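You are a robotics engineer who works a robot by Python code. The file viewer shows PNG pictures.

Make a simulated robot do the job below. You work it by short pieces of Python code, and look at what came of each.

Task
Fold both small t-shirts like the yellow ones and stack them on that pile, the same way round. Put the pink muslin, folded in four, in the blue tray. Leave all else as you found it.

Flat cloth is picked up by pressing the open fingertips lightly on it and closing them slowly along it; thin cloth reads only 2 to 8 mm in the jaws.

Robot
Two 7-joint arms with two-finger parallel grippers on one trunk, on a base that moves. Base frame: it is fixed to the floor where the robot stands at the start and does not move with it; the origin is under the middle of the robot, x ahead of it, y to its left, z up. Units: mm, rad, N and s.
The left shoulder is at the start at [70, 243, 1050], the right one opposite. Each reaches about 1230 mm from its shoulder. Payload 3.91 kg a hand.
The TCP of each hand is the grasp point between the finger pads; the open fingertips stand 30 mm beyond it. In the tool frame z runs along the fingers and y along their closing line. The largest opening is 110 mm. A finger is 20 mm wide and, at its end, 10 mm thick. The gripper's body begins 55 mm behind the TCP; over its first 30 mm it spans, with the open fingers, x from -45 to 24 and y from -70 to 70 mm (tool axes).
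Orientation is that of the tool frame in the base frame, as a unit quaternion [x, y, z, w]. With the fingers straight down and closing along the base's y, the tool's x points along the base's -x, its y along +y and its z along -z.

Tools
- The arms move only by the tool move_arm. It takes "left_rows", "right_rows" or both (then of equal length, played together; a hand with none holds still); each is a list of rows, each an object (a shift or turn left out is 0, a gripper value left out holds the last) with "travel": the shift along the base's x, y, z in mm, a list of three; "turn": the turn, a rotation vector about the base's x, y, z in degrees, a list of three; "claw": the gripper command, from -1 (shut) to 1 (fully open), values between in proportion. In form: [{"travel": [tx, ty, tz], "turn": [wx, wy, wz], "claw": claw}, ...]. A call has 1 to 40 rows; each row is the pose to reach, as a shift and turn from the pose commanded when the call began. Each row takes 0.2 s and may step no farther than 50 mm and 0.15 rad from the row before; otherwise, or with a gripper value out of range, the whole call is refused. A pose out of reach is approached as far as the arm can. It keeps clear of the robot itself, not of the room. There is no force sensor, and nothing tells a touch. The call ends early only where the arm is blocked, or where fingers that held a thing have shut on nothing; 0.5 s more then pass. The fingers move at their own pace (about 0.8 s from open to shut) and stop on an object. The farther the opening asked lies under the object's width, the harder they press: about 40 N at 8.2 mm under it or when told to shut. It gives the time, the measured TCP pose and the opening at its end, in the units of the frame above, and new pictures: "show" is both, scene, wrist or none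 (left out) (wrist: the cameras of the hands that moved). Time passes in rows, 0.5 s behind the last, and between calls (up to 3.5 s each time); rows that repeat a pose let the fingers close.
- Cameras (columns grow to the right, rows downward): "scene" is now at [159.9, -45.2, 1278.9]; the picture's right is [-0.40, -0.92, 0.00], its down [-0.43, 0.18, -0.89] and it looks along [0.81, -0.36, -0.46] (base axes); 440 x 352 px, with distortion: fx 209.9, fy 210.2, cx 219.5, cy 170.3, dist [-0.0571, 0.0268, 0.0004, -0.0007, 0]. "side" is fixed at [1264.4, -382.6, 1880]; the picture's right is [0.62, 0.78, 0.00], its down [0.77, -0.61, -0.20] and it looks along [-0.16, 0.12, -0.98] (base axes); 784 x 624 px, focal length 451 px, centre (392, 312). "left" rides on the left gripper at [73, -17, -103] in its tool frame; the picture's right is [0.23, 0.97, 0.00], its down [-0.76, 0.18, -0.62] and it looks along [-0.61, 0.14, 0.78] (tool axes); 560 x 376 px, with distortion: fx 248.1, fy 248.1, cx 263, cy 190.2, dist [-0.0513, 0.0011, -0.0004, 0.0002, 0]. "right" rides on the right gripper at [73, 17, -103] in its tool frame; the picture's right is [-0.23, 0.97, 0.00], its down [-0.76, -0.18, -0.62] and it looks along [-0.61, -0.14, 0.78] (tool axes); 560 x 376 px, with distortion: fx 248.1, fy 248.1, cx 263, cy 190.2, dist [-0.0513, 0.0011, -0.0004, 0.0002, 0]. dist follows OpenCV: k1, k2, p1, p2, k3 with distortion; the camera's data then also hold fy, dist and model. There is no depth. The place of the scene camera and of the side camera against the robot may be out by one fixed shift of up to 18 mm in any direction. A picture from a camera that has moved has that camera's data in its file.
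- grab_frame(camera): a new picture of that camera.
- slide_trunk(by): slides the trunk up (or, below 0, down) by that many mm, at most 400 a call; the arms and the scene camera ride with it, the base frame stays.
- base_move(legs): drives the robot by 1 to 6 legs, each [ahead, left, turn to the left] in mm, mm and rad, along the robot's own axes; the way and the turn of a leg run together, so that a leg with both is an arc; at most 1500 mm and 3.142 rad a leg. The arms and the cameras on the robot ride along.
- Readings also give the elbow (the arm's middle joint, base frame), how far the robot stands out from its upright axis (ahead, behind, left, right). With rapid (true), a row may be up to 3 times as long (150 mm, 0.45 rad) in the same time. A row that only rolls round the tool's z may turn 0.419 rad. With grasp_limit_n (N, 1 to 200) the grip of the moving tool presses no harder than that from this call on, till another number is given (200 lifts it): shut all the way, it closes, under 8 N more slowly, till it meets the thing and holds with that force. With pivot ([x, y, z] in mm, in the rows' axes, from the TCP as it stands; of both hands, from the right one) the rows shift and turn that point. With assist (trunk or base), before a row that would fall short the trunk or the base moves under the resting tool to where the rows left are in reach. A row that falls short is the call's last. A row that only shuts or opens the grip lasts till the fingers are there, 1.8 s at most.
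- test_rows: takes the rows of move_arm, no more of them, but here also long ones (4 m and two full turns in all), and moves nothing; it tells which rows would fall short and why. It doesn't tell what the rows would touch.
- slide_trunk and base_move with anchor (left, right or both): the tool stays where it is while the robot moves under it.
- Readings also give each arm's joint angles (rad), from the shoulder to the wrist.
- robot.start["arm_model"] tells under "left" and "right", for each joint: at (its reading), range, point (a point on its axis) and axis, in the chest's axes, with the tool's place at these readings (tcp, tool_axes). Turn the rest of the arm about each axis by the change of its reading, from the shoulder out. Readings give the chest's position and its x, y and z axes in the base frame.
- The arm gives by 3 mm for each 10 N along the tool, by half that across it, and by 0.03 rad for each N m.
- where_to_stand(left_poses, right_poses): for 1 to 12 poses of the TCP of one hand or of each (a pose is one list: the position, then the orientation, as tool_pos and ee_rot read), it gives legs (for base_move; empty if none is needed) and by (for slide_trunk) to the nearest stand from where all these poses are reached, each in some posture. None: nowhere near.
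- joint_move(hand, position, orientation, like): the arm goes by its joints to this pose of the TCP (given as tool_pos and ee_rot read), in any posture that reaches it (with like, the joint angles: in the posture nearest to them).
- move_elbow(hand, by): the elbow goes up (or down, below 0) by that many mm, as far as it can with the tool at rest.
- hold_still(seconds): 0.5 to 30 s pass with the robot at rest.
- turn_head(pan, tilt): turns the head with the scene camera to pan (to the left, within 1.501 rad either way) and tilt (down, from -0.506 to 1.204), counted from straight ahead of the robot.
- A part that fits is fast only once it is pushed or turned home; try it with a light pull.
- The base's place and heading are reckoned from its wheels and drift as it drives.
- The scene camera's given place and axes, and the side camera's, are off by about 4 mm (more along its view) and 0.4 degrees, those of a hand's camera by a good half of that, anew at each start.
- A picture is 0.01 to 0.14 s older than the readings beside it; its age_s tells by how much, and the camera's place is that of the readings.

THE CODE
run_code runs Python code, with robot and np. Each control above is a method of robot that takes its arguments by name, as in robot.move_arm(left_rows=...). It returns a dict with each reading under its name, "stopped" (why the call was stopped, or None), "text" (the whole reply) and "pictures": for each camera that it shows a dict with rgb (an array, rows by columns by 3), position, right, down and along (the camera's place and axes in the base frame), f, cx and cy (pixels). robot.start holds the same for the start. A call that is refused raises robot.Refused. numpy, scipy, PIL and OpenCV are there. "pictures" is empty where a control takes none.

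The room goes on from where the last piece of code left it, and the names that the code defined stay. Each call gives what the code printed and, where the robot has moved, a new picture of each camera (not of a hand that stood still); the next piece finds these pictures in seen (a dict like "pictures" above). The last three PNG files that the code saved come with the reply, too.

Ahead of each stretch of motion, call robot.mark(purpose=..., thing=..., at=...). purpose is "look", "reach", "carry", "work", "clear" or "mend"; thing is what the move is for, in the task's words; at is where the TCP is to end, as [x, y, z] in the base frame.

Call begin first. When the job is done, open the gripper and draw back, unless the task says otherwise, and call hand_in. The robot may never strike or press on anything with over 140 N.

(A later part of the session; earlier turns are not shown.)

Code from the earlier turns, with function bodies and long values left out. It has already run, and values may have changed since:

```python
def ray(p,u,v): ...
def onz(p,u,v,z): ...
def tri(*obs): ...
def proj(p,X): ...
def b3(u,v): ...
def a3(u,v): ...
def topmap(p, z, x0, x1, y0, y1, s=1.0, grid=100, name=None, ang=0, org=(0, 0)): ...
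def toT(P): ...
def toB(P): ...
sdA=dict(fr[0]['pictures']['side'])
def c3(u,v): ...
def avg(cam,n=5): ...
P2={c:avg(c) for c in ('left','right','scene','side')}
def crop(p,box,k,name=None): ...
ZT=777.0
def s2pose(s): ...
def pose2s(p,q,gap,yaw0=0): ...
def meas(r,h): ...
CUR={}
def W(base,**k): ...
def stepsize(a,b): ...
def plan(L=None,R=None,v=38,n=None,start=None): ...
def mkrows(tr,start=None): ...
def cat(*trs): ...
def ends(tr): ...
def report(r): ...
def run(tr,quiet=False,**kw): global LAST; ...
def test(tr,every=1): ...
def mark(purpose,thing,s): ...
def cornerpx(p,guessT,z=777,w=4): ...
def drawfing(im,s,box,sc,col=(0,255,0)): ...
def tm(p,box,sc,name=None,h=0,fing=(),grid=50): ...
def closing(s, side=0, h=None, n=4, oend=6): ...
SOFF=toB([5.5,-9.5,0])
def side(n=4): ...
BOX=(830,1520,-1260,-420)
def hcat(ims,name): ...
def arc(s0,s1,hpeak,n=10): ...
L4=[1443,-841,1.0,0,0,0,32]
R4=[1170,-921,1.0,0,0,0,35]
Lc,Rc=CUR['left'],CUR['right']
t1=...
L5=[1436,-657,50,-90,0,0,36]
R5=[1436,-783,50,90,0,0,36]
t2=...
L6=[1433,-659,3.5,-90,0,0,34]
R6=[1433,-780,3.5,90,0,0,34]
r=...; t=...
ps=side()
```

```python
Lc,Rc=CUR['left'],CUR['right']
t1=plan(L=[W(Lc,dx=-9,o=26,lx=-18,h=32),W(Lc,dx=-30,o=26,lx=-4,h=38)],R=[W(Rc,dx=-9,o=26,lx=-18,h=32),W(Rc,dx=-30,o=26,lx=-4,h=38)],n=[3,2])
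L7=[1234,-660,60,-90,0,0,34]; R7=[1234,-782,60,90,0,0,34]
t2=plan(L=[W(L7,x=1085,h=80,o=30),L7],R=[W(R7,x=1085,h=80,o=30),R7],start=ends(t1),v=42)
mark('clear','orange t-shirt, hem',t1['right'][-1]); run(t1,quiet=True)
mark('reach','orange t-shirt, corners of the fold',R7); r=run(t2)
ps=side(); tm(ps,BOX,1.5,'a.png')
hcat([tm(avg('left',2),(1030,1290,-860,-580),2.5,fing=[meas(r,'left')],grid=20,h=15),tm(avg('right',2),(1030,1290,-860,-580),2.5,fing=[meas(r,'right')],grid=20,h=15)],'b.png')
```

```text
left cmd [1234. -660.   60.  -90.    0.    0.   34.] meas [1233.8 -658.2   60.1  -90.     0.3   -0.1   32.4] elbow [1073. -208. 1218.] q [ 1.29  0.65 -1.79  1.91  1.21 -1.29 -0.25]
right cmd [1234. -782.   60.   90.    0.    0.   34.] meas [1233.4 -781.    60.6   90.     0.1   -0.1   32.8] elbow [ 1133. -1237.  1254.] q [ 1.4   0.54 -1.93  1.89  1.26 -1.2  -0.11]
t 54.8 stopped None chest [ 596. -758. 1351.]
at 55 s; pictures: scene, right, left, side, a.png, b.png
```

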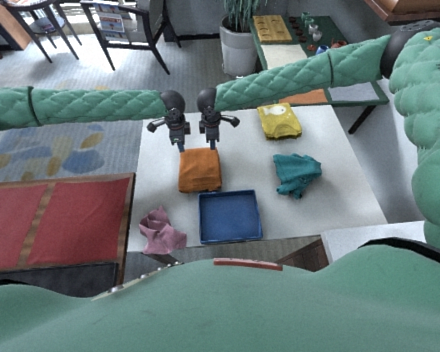

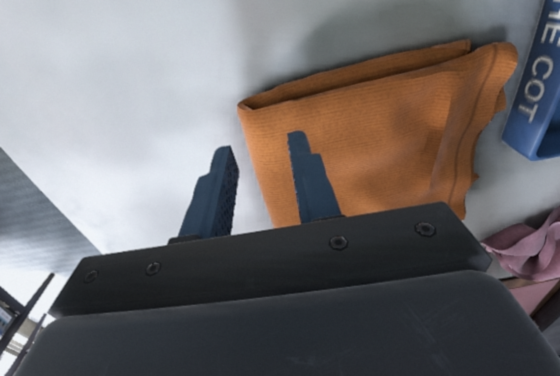

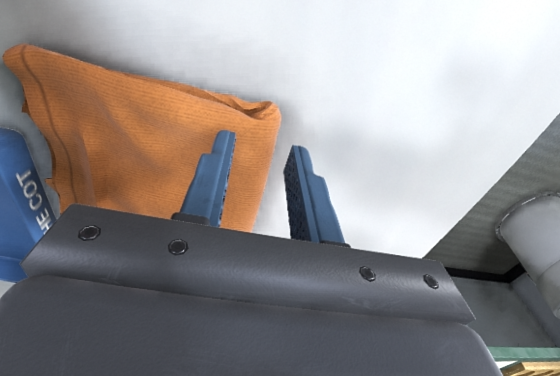

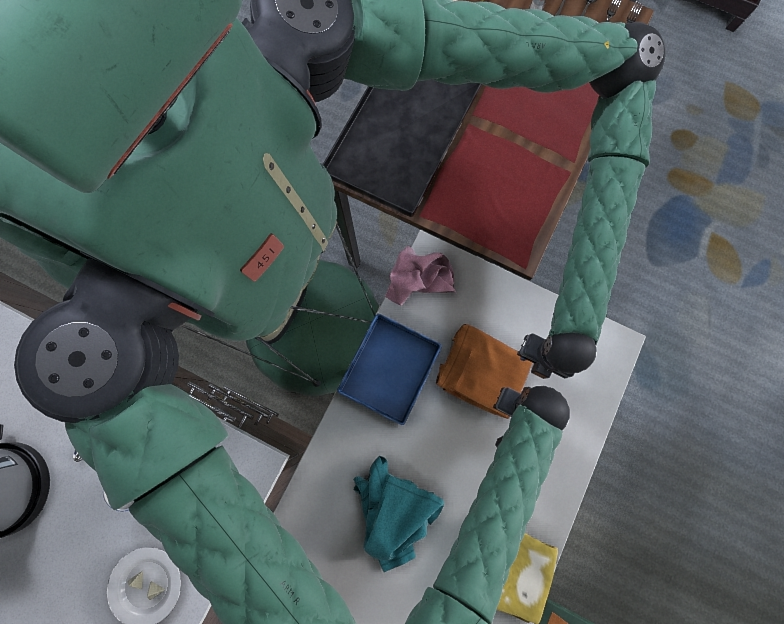

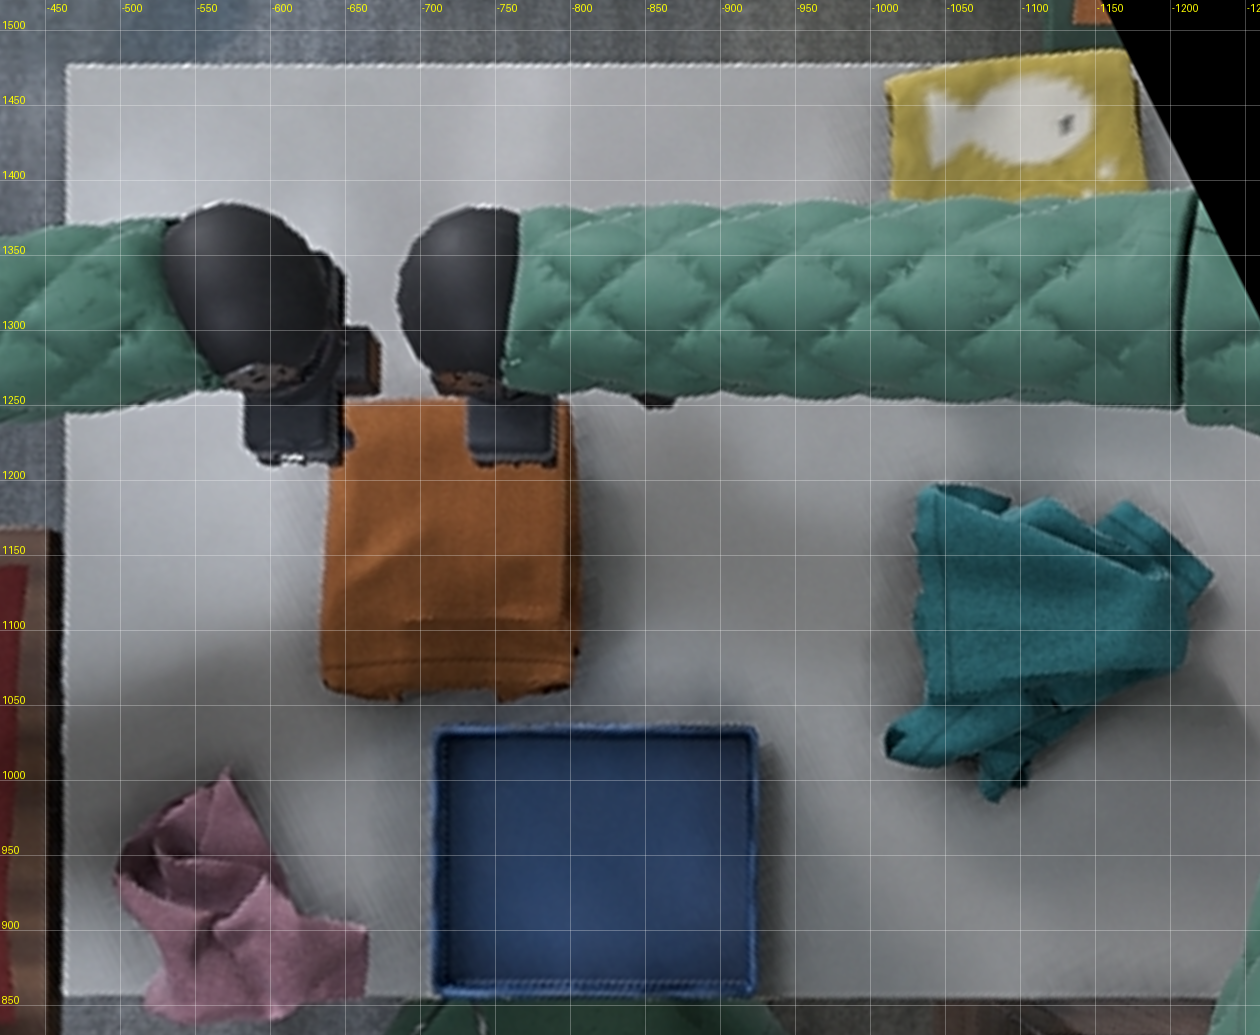

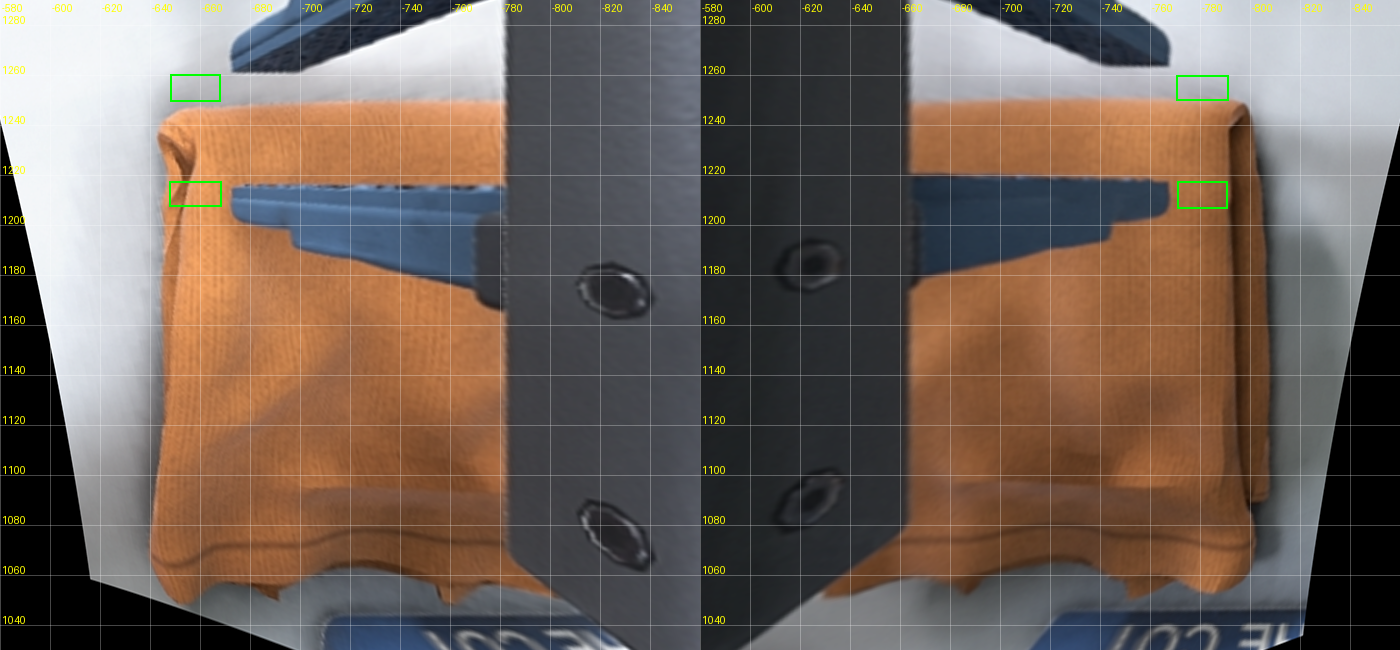

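```python
L8=[1234,-663,6,-90,12,0,34]; R8=[1235,-781,6,90,12,0,34]
mark('reach','orange t-shirt, corners of the fold',R8)
r=run(plan(L=[W(L8,h=24,lx=10),L8],R=[W(R8,h=24,lx=10),R8],n=[2,2]))
mark('work','pinch the fold of the orange t-shirt',R8)
r=run({'left':closing(np.array(L8),-0.8,h=8,oend=12),'right':closing(np.array(R8),0.8,h=8,oend=12)})
pr=avg('right',2); pl=avg('left',2)
hcat([crop(pl,(140,20,380,240),3),crop(pr,(140,20,380,240),3)],'b.png')
```

```text
left cmd [1234. -663.    6.  -90.   12.    0.   34.] meas [1233.2 -661.8    9.3  -90.    12.4    0.2   32.8] elbow [1082. -235. 1190.] q [ 1.24  0.59 -1.8   1.74  1.41 -1.3  -0.4 ]
right cmd [1235. -781.    6.   90.   12.    0.   34.] meas [1233.3 -778.9    8.7   90.    11.9   -0.1   32.8] elbow [ 1135. -1215.  1216.] q [ 1.31  0.49 -1.91  1.72  1.46 -1.21 -0.3 ]
t 56.0 stopped None chest [ 595. -758. 1352.]
STOPPED time_s: 57.7
left_tool_pos: [1397.1, -78.1, 818.5]
left_ee_rot: [0.534, 0.839, -0.092, -0.057]
left_finger_gap: 12.2
left_joint angles: [1.236, 0.599, -1.796, 1.763, 1.405, -1.302, -0.391]
left_elbow: [1076.0, 247.0, 1190.0]
right_tool_pos: [1447.0, -185.1, 817.9]
right_ee_rot: [0.839, -0.534, -0.058, 0.087]
right_finger_gap: 12.2
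right_joint angles: [1.316, 0.501, -1.904, 1.738, 1.459, -1.216, -0.288]
right_elbow: [1542.0, -626.0, 1216.0]
left joints allow a turn about the tool's z of: [2.618, -3.491]
right joints allow a turn about the tool's z of: [3.316, -2.618]
trunk travel left (down, up): [-797.0, 143.0]
robot x, y, heading: [847.7, -440.7, 0.456]
stands out: [760.0, 270.0, 600.0, 560.0]
chest position: [859.8, -435.4, 1351.1]
chest axes: [[0.8978, 0.4403, -0.0101], [-0.4404, 0.8978, -0.0004], [0.0089, 0.0048, 0.9999]]
head pan, tilt: [-0.098, 1.049]
stopped in row 3 (right hand): the held thing left the tool; the commanded pose is now the measured one
left cmd [1226.7 -661.3   12.2  -90.    12.4    0.2    0. ] meas [1226.7 -661.3   12.2  -90.    12.4    0.2   12.2] elbow [1080. -231. 1190.] q [ 1.24  0.6  -1.8   1.76  1.4  -1.3  -0.39]
right cmd [1227.  -779.2   11.6   90.    12.    -0.2    0. ] meas [1227.  -779.2   11.6   90.    12.    -0.2   12.2] elbow [ 1133. -1219.  1216.] q [ 1.32  0.5  -1.9   1.74  1.46 -1.22 -0.29]
t 57.7 stopped stopped in row 3 (right hand): the held thing left the tool; the commanded pose is now the measured one chest [ 595. -758. 1351.]
at 58 s; pictures: scene, right, left, side, b.png
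```

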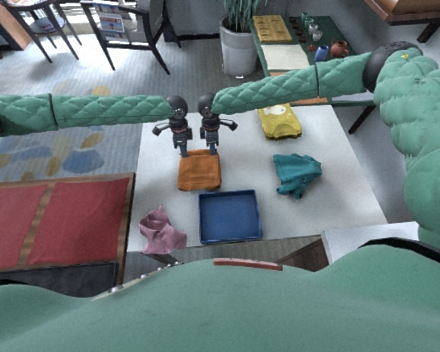

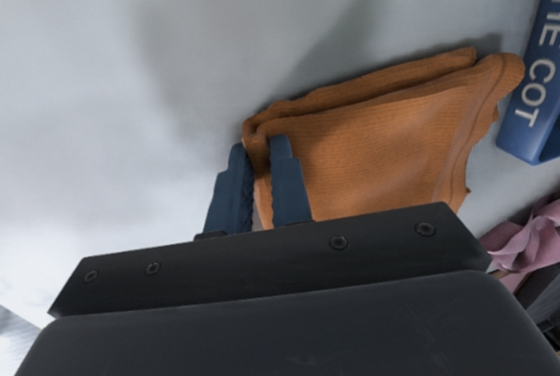

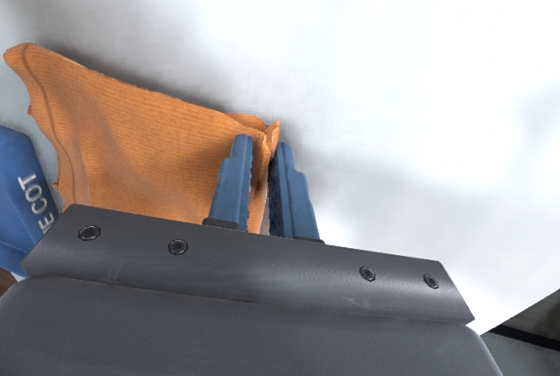

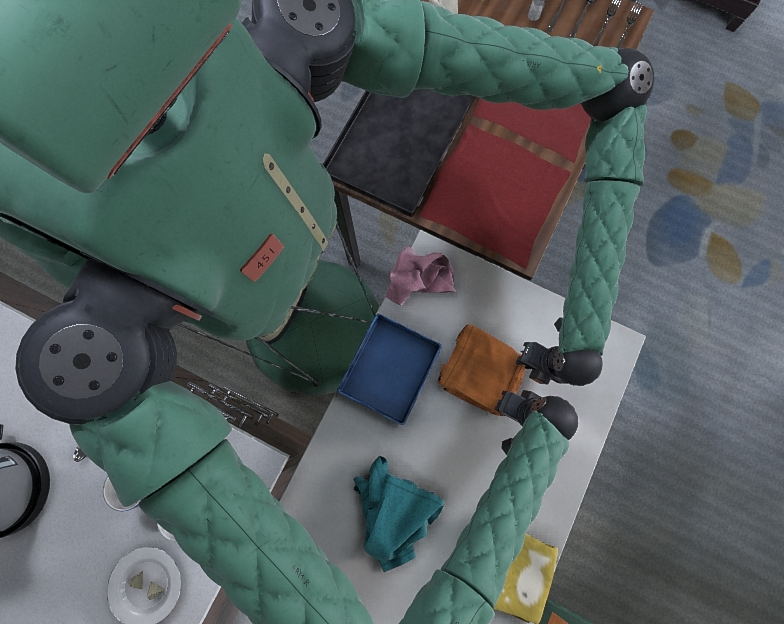

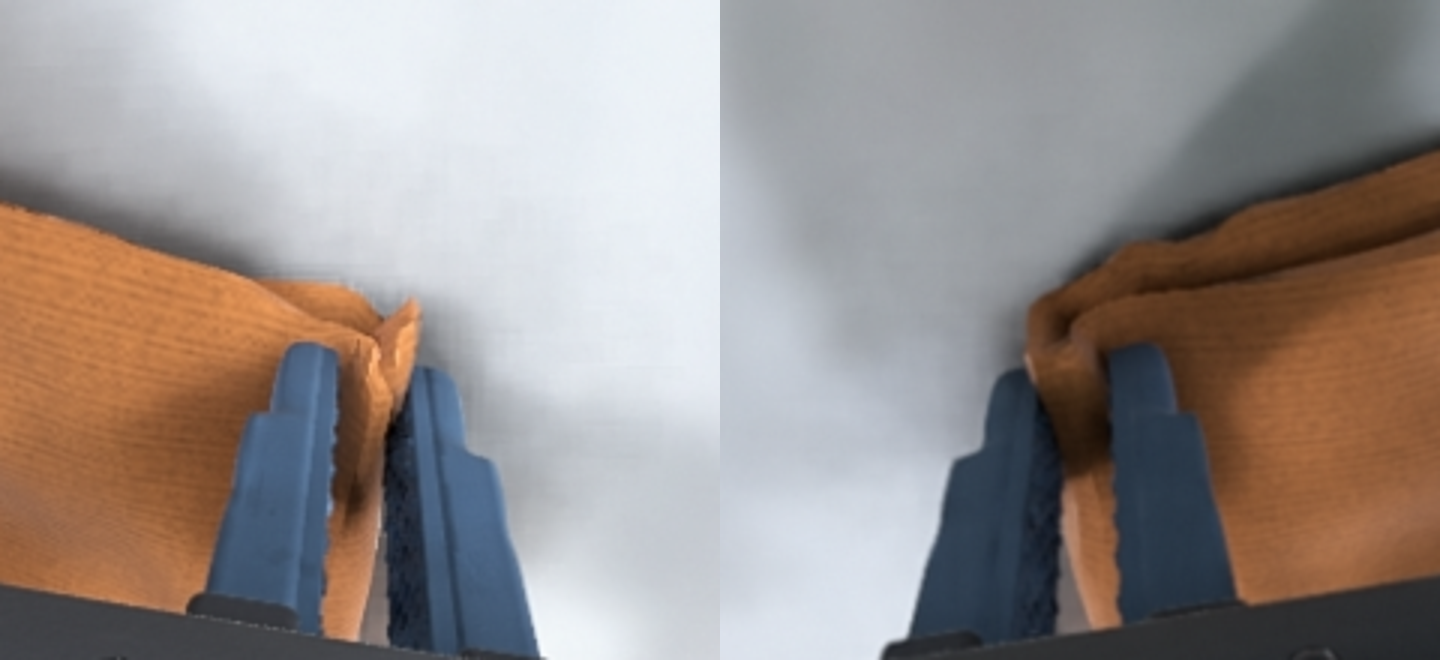

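```python
tr={h:np.array([W(CUR[h],dh=-2,dx=-1,o=0)]*2) for h in ('left','right')}
r=run(tr)
pr=avg('right',2); pl=avg('left',2)
hcat([crop(pl,(140,20,380,240),3),crop(pr,(140,20,380,240),3)],'b.png')
```

```text
left cmd [1225.7 -661.3   10.2  -90.    12.4    0.2    0. ] meas [1225.7 -662.6   12.   -89.9   12.6    0.4    6.8] elbow [1079. -232. 1189.] q [ 1.23  0.6  -1.79  1.76  1.41 -1.3  -0.39]
right cmd [1226.  -779.2    9.6   90.    12.    -0.2    0. ] meas [1226.1 -778.8   11.6   90.    12.1   -0.4    6.8] elbow [ 1133. -1219.  1215.] q [ 1.31  0.5  -1.9   1.74  1.46 -1.22 -0.29]
t 58.4 stopped None chest [ 594. -758. 1351.]
at 58 s; pictures: scene, right, left, side, b.png
```

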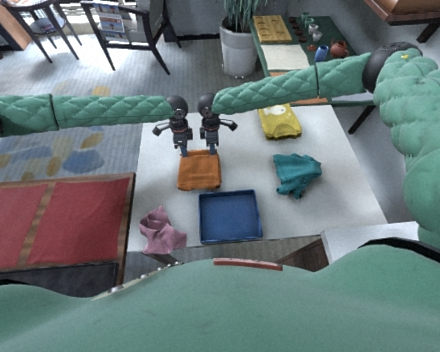

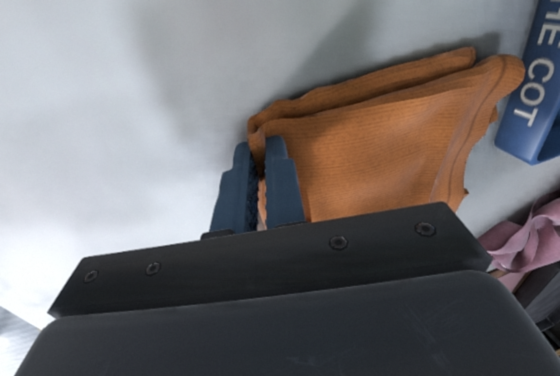

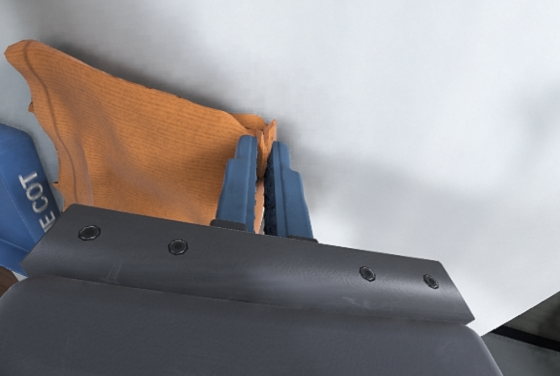

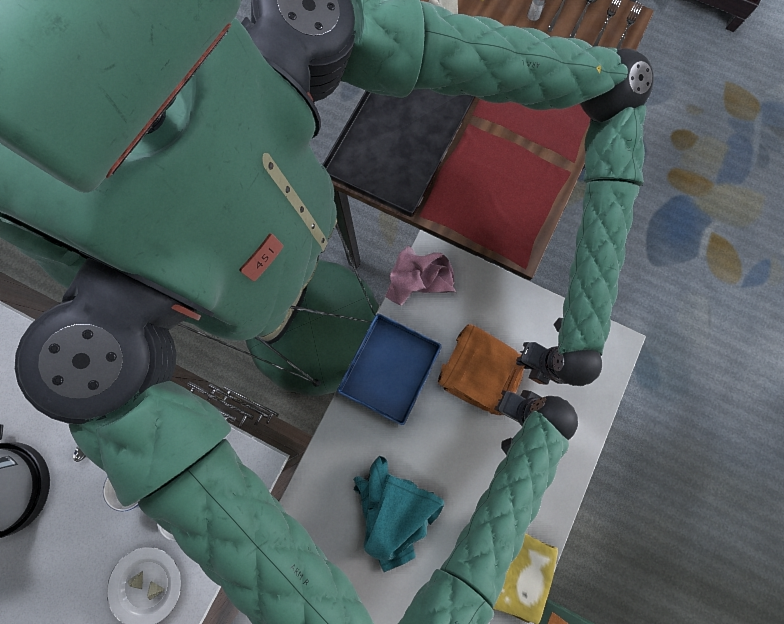

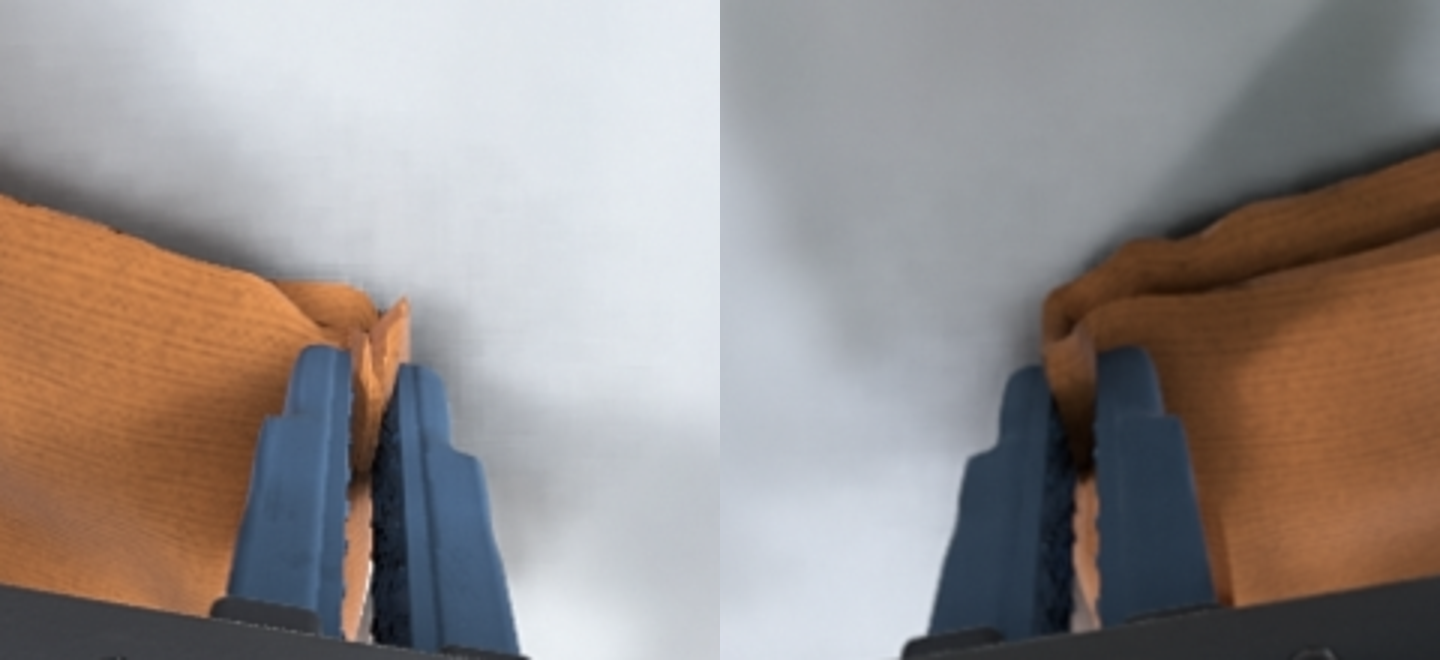

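```python
def pair(M,h,phi,half,lean=0,o=0,yawL=-90,yawR=90,out=0):
    a=np.radians(phi); f=np.array([np.cos(a),np.sin(a)]); l=np.array([-np.sin(a),np.cos(a)]); M=np.array(M,float)
    return (np.array([*(M+half*l),h,phi+yawL,*(lean*f+out*l),o]),np.array([*(M-half*l),h,phi+yawR,*(lean*f-out*l),o]))
def pairtr(lst): return {'left':np.array([a for a,b in lst]),'right':np.array([b for a,b in lst])}
def ease(n): 
    u=np.arange(1,n+1)/n; return 0.5*u+0.5*(3*u*u-2*u**3)
lst=[pair((1231,-720.3),17,0,59,12)]
for u in ease(16):
    a=np.pi/2*u; C=np.array([1155+100*np.sin(a),-720.3-95*(1-np.cos(a))]); M=C+80*np.array([np.cos(a),-np.sin(a)])
    lst.append(pair(M,21,-90*u,59,12))
tr=pairtr(lst); t=test(tr)
if 'every row' in t['text']:
    mark('work','turn the folded orange t-shirt round',tr['right'][-1]); r=run(tr)
ps=side(); tm(ps,BOX,1.5,'a.png')
```

```text
17 rows: every row is in reach
left cmd [1314.  -895.3   21.  -180.     0.   -12.     0. ] meas [1312.2 -896.2   20.4 -179.8   -0.2  -12.2    6.1] elbow [1171. -496. 1215.] q [ 1.34  0.08 -1.91  1.39  1.33 -1.39 -1.76]
right cmd [1196.  -895.3   21.     0.     0.   -12.     0. ] meas [1194.9 -896.    21.2    0.3    0.   -12.3    6.1] elbow [ 1020. -1375.  1206.] q [ 1.2   0.85 -1.81  2.    1.17 -1.02  1.25]
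t 64.0 stopped None chest [ 595. -763. 1352.]
at 64 s; pictures: scene, right, left, side, a.png
```

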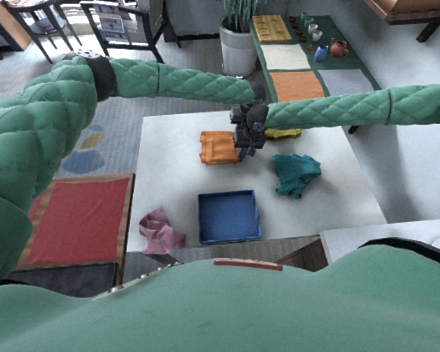

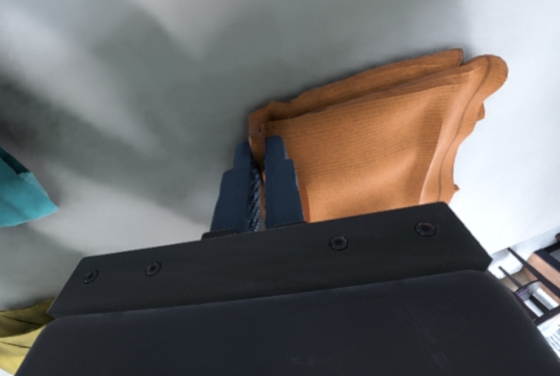

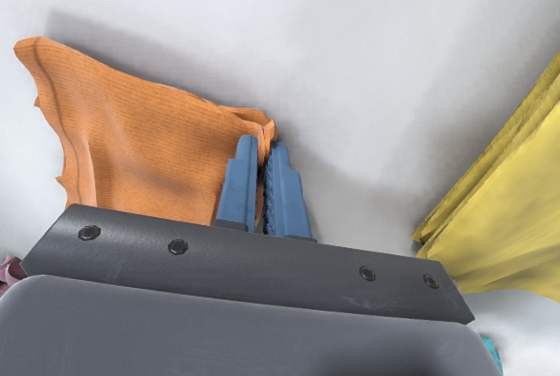

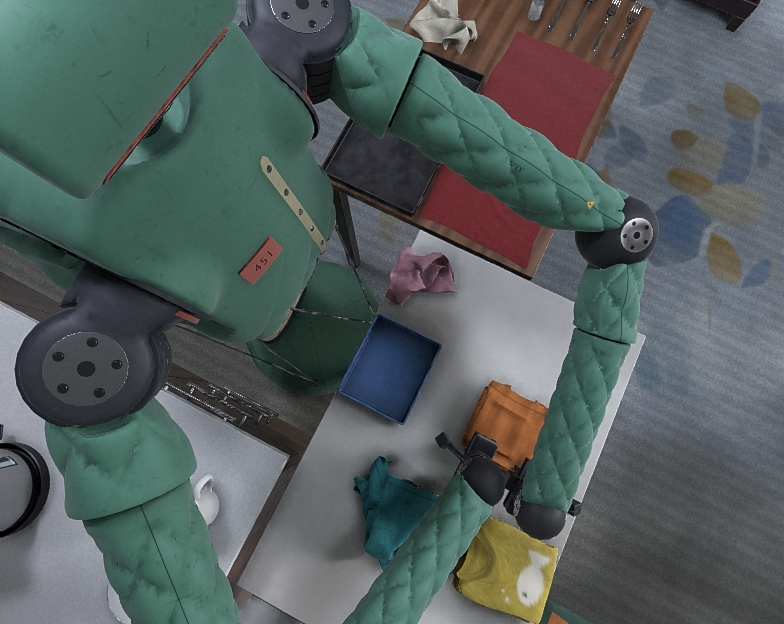

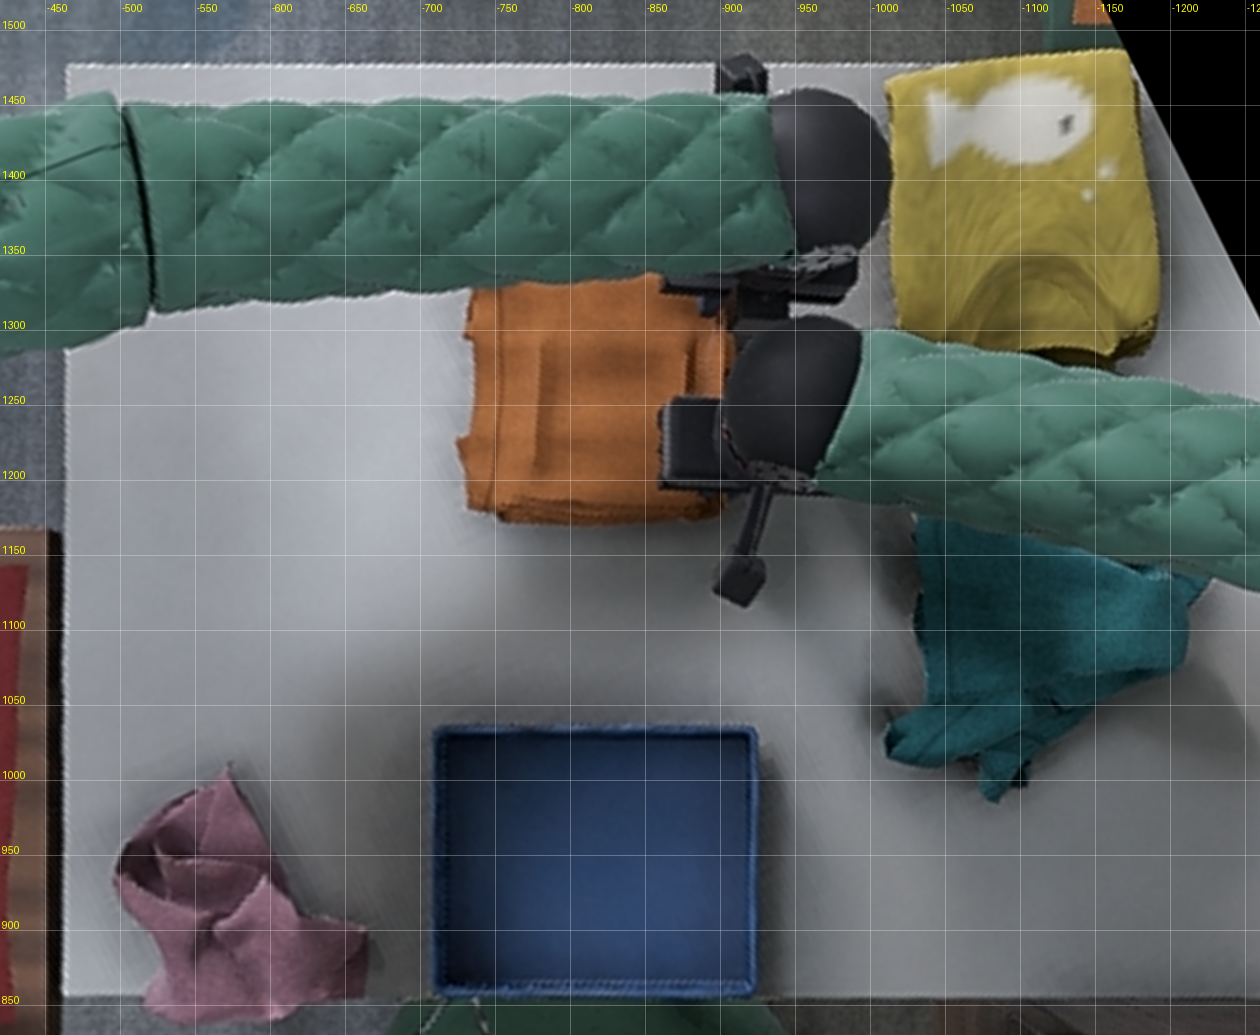

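```python
M=np.array([1255,-895.3])
l1=[pair(M,16,-90,59,12),pair(M+[0,-3],16,-90,59,10,o=20),pair(M+[0,-6],18,-90,59,8,o=30),pair(M+[0,-6],34,-90,59,6,o=32)]
l2=[]
n=23
for k in range(1,n+1):
    u=k/n; u=0.85*u+0.15*(3*u*u-2*u**3)
    a,b=pair(M+[0,-6*(1-u)-3*u],55+15*np.sin(np.pi*u),-90+180*u,59+14*np.sin(np.pi*u),0,o=34)
    a[5]=b[5]=-6*abs(1-2*u)**2
    l2.append((a,b))
tr1,tr2=pairtr(l1),pairtr(l2); t=test(cat(tr1,tr2))
if 'every row' in t['text']:
    mark('clear','folded orange t-shirt',tr1['right'][-1]); run(tr1,quiet=True)
    mark('reach','orange t-shirt, corners of the fold, hands swapped',tr2['right'][-1]); r=run(tr2)
ps=side(); tm(ps,BOX,1.5,'a.png')
hcat([tm(avg('left',2),(1130,1380,-980,-700),2.5,fing=[meas(r,'left')],grid=20,h=15),tm(avg('right',2),(1130,1380,-980,-700),2.5,fing=[meas(r,'right')],grid=20,h=15)],'b.png')
```

```text
27 rows: every row is in reach
left cmd [1196.  -898.3   55.     0.     0.    -6.    34. ] meas [1194.4 -897.9   53.9   -0.1    0.    -6.1   34.6] elbow [1116. -424. 1097.] q [ 1.08  0.22 -1.59  1.73  1.06 -1.63  1.5 ]
right cmd [1314.  -898.3   55.   180.     0.    -6.    34. ] meas [1313.2 -897.9   54.8  180.3    0.4   -6.1   34.2] elbow [ 1099. -1309.  1297.] q [ 1.48  0.69 -2.03  1.78  1.43 -0.99 -2.  ]
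t 70.6 stopped None chest [ 596. -762. 1351.]
at 71 s; pictures: scene, right, left, side, a.png, b.png
```

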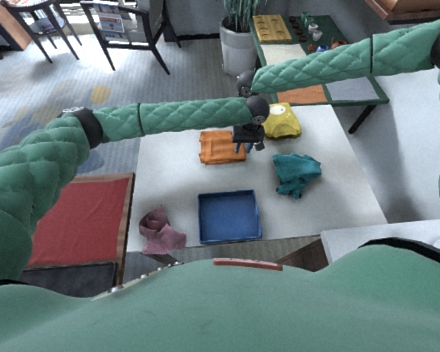

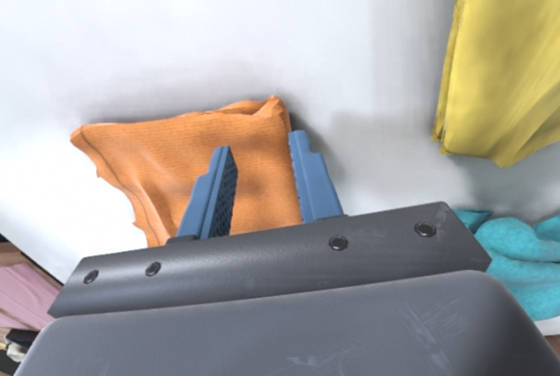

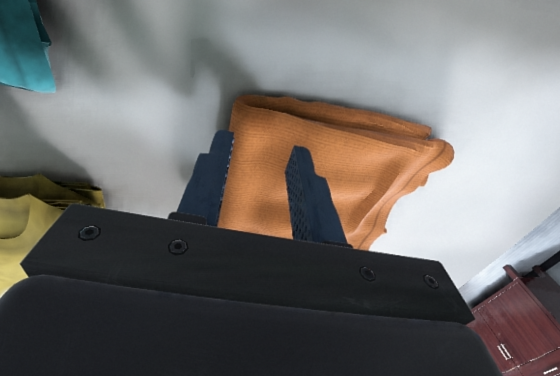

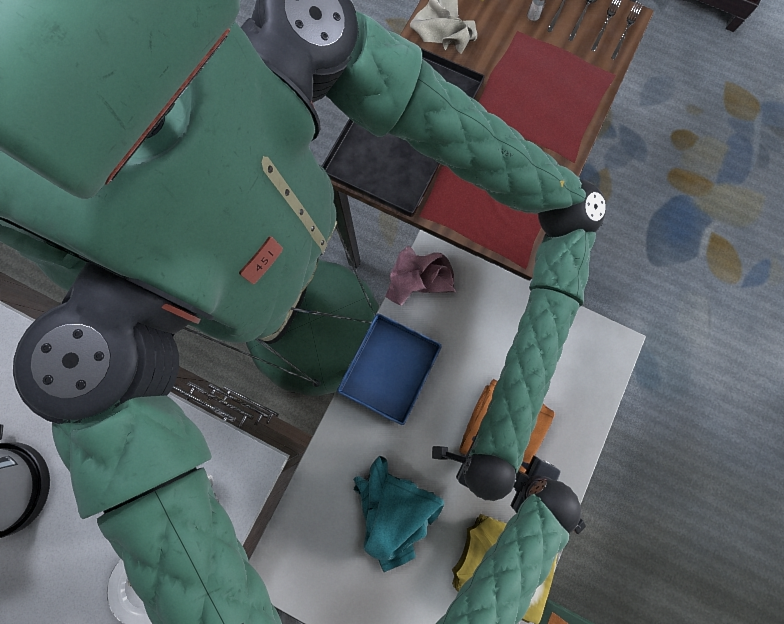

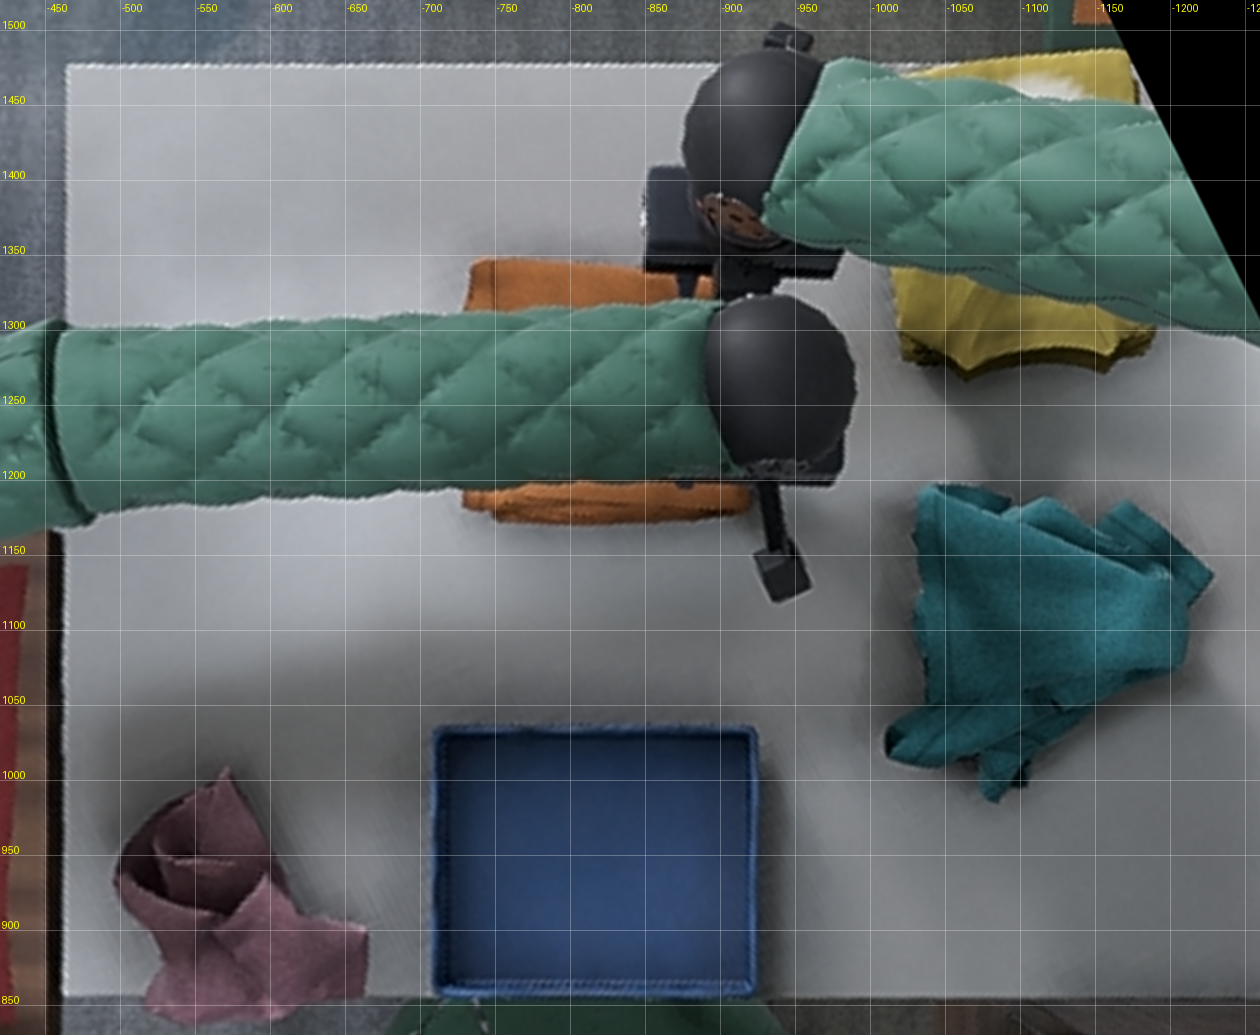

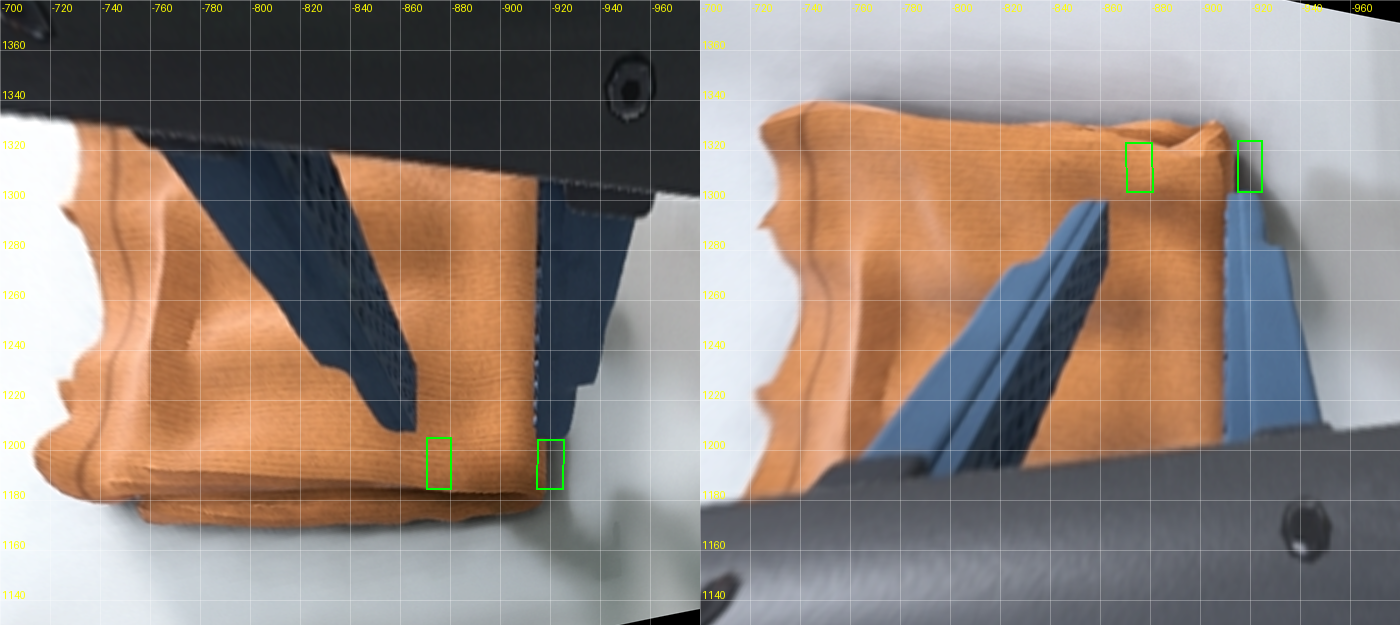

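```python
def triT(*obs):
    # obs: (picture, x', y', h of the map)
    O=[(p,*proj(p,toB([x,y,ZT+h]))[0][0]) for p,x,y,h in obs]
    X,e=tri(*O); X=toT(X); X[2]-=ZT; return X.round(1),e
sdc=dict(sdA); sdc['position']=np.array(sdA['position'])+SOFF
print('eye',triT((sdc,1437.5,-1131,0),(P2['right'],1450.5,-1123,0)))
print('bubble',triT((sdc,1405.5,-1157,0),(P2['right'],1419,-1151,0)))
print('tail',triT((sdc,1409,-1041,0),(P2['right'],1420,-1031,0),(P2['left'],1404,-1067,0)))
print('collar tip',triT((sdc,1274,-1064,0),(P2['right'],1281,-1058,0)))
hcat([tm(sdc,(1230,1510,-1240,-970),2.5,h=28,grid=20),tm(P2['right'],(1230,1510,-1240,-970),2.5,h=28,grid=20)],'a.png')
for lean in (0,10,20,30):
    a,b=pair((1455,-1100),50,0,59,lean)
    tr=plan(L=[W(CUR['left'],h=250),W(a,x=1300,h=250),a],R=[W(CUR['right'],h=250),W(b,x=1300,h=250),b])
    l=[pair((1255,-860),240,90,59,0)]+[pair((1255+50*u,-860-240*u),250,90-90*u,59,0) for u in ease(8)]+[pair((1305+150*u,-1100),250-200*u,0,59,lean*u) for u in ease(6)]
    print(lean); test(pairtr(l))
```

```text
eye (array([ 1415.2, -1119. ,    54.6]), [0.1, 0.1])
bubble (array([ 1383.7, -1143.4,    58.6]), [0.6, 0.6])
tail (array([ 1394.9, -1034.6,    39.7]), [1.4, 1.3, 0.7])
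collar tip (array([ 1265.1, -1058.5,    39.5]), [1.5, 1.5])
0
15 rows: every row is in reach
10
15 rows: every row is in reach
20
15 rows: left hand would fall short: row 14, 15 (row 14: joint 2 at its end (1 is at the shoulder); short by 3.0 mm and 0.0 rad; the last pose is in reach with the trunk moved by -150.0 mm; with assist the robot looks for a place from which the rows are in reach)
30
15 rows: left hand would fall short: row 14, 15 (row 14: joint 2 at its end (1 is at the shoulder); short by 31.0 mm and 0.07 rad; no clear posture reaches the last pose from here; it does with the base 71.0 mm ahead and -71.0 to the left and the trunk moved by -300.0; with assist the robot looks for a place from which the rows are in reach)
at 71 s; pictures: scene, side, a.png
```

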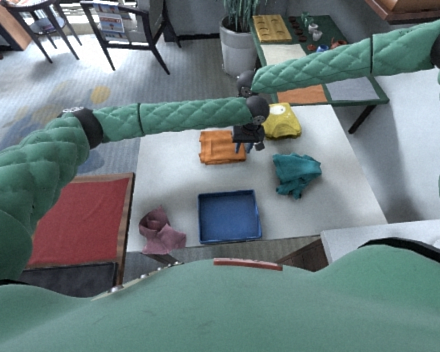

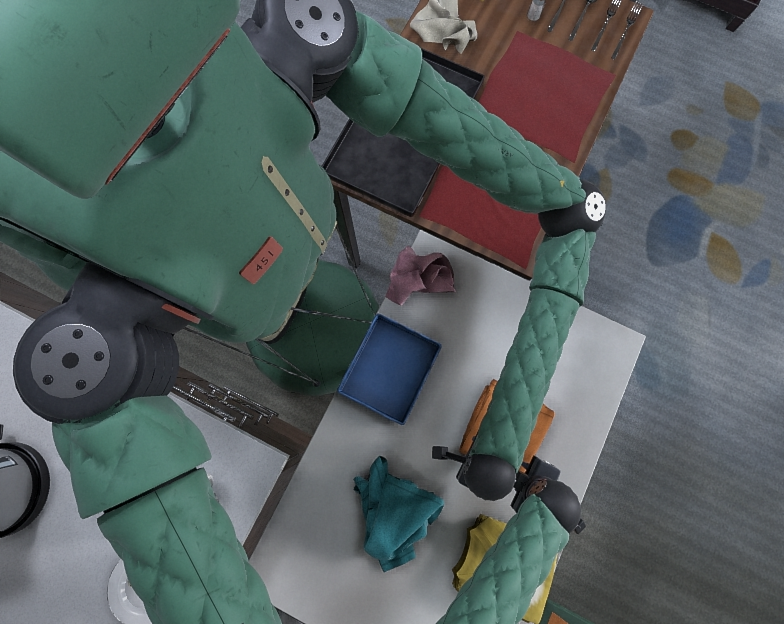

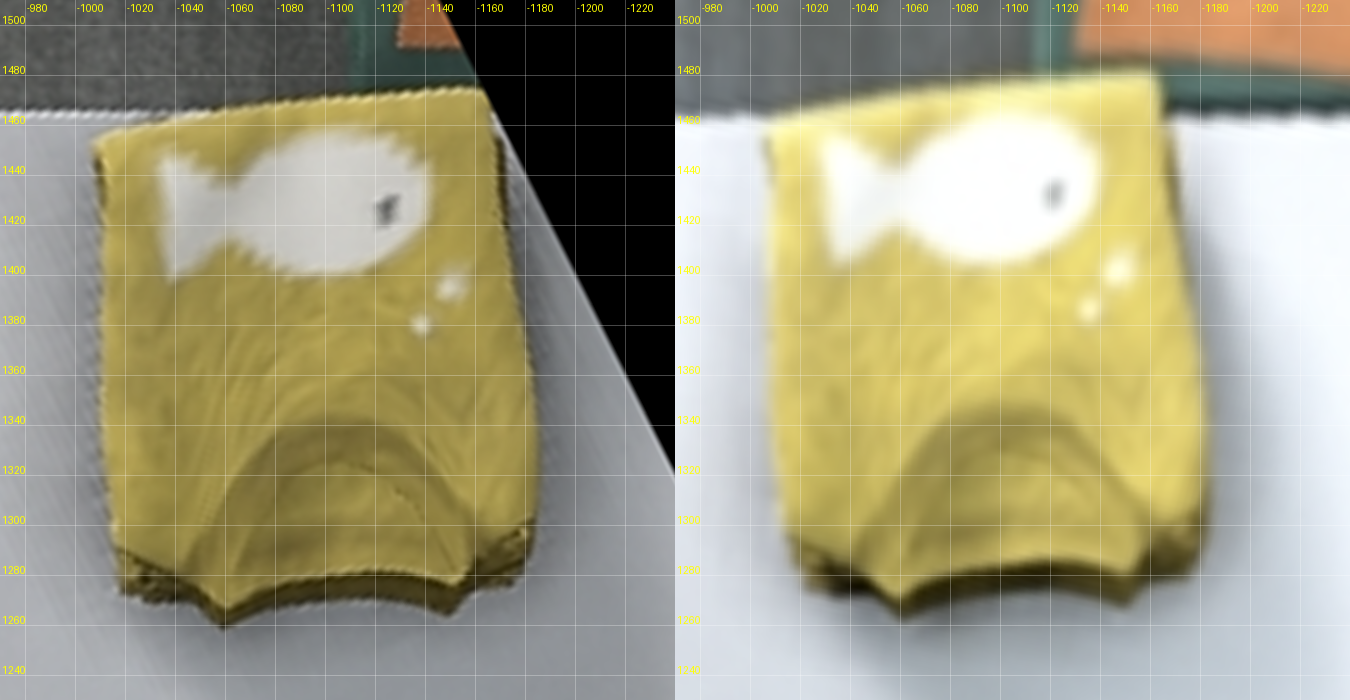

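```python
L9=np.array([1195,-903,6,0,0,-12,35]); R9=np.array([1313,-898,6,180,0,-12,35])
mark('reach','orange t-shirt, corners of the fold',R9)
r=run(plan(L=[W(L9,h=24,ly=-10),L9],R=[W(R9,h=24,ly=-10),R9],n=[2,2]))
def shut(s,d,h):
    return np.array([W(s,dx=d[0]*.35,dy=d[1]*.35,o=s[6]-9,h=h),W(s,dx=d[0]*.8,dy=d[1]*.8,o=0,h=h),W(s,dx=d[0],dy=d[1],o=0,h=h)])
mark('work','pinch the fold of the orange t-shirt',R9)
r=run({'left':shut(L9,(0,10),8),'right':shut(R9,(0,10),8)})
pr=avg('right',2); pl=avg('left',2)
hcat([crop(pl,(140,20,380,240),3),crop(pr,(140,20,380,240),3)],'b.png')
```

```text
left cmd [1195. -903.    6.    0.    0.  -12.   35.] meas [1193.9 -902.6    9.     0.1   -0.1  -12.2   34.2] elbow [1113. -457. 1082.] q [ 1.05  0.16 -1.64  1.62  1.02 -1.67  1.49]
right cmd [1313. -898.    6.  180.    0.  -12.   35.] meas [1312.1 -897.2    8.8  179.7    0.1  -12.3   34.2] elbow [ 1086. -1316.  1259.] q [ 1.39  0.71 -2.    1.72  1.44 -0.87 -2.07]
t 71.8 stopped None chest [ 594. -762. 1351.]
left cmd [1195. -893.    8.    0.    0.  -12.    0.] meas [1193.5 -895.    10.4    0.1   -0.1  -12.2    6.8] elbow [1115. -449. 1086.] q [ 1.06  0.17 -1.65  1.64  1.03 -1.66  1.5 ]
right cmd [1313. -888.    8.  180.    0.  -12.    0.] meas [1312.  -889.4   10.3  179.9    0.1  -12.4    6.5] elbow [ 1091. -1311.  1262.] q [ 1.4   0.69 -2.    1.72  1.44 -0.87 -2.06]
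t 72.9 stopped None chest [ 594. -762. 1351.]
at 73 s; pictures: scene, right, left, side, b.png
```

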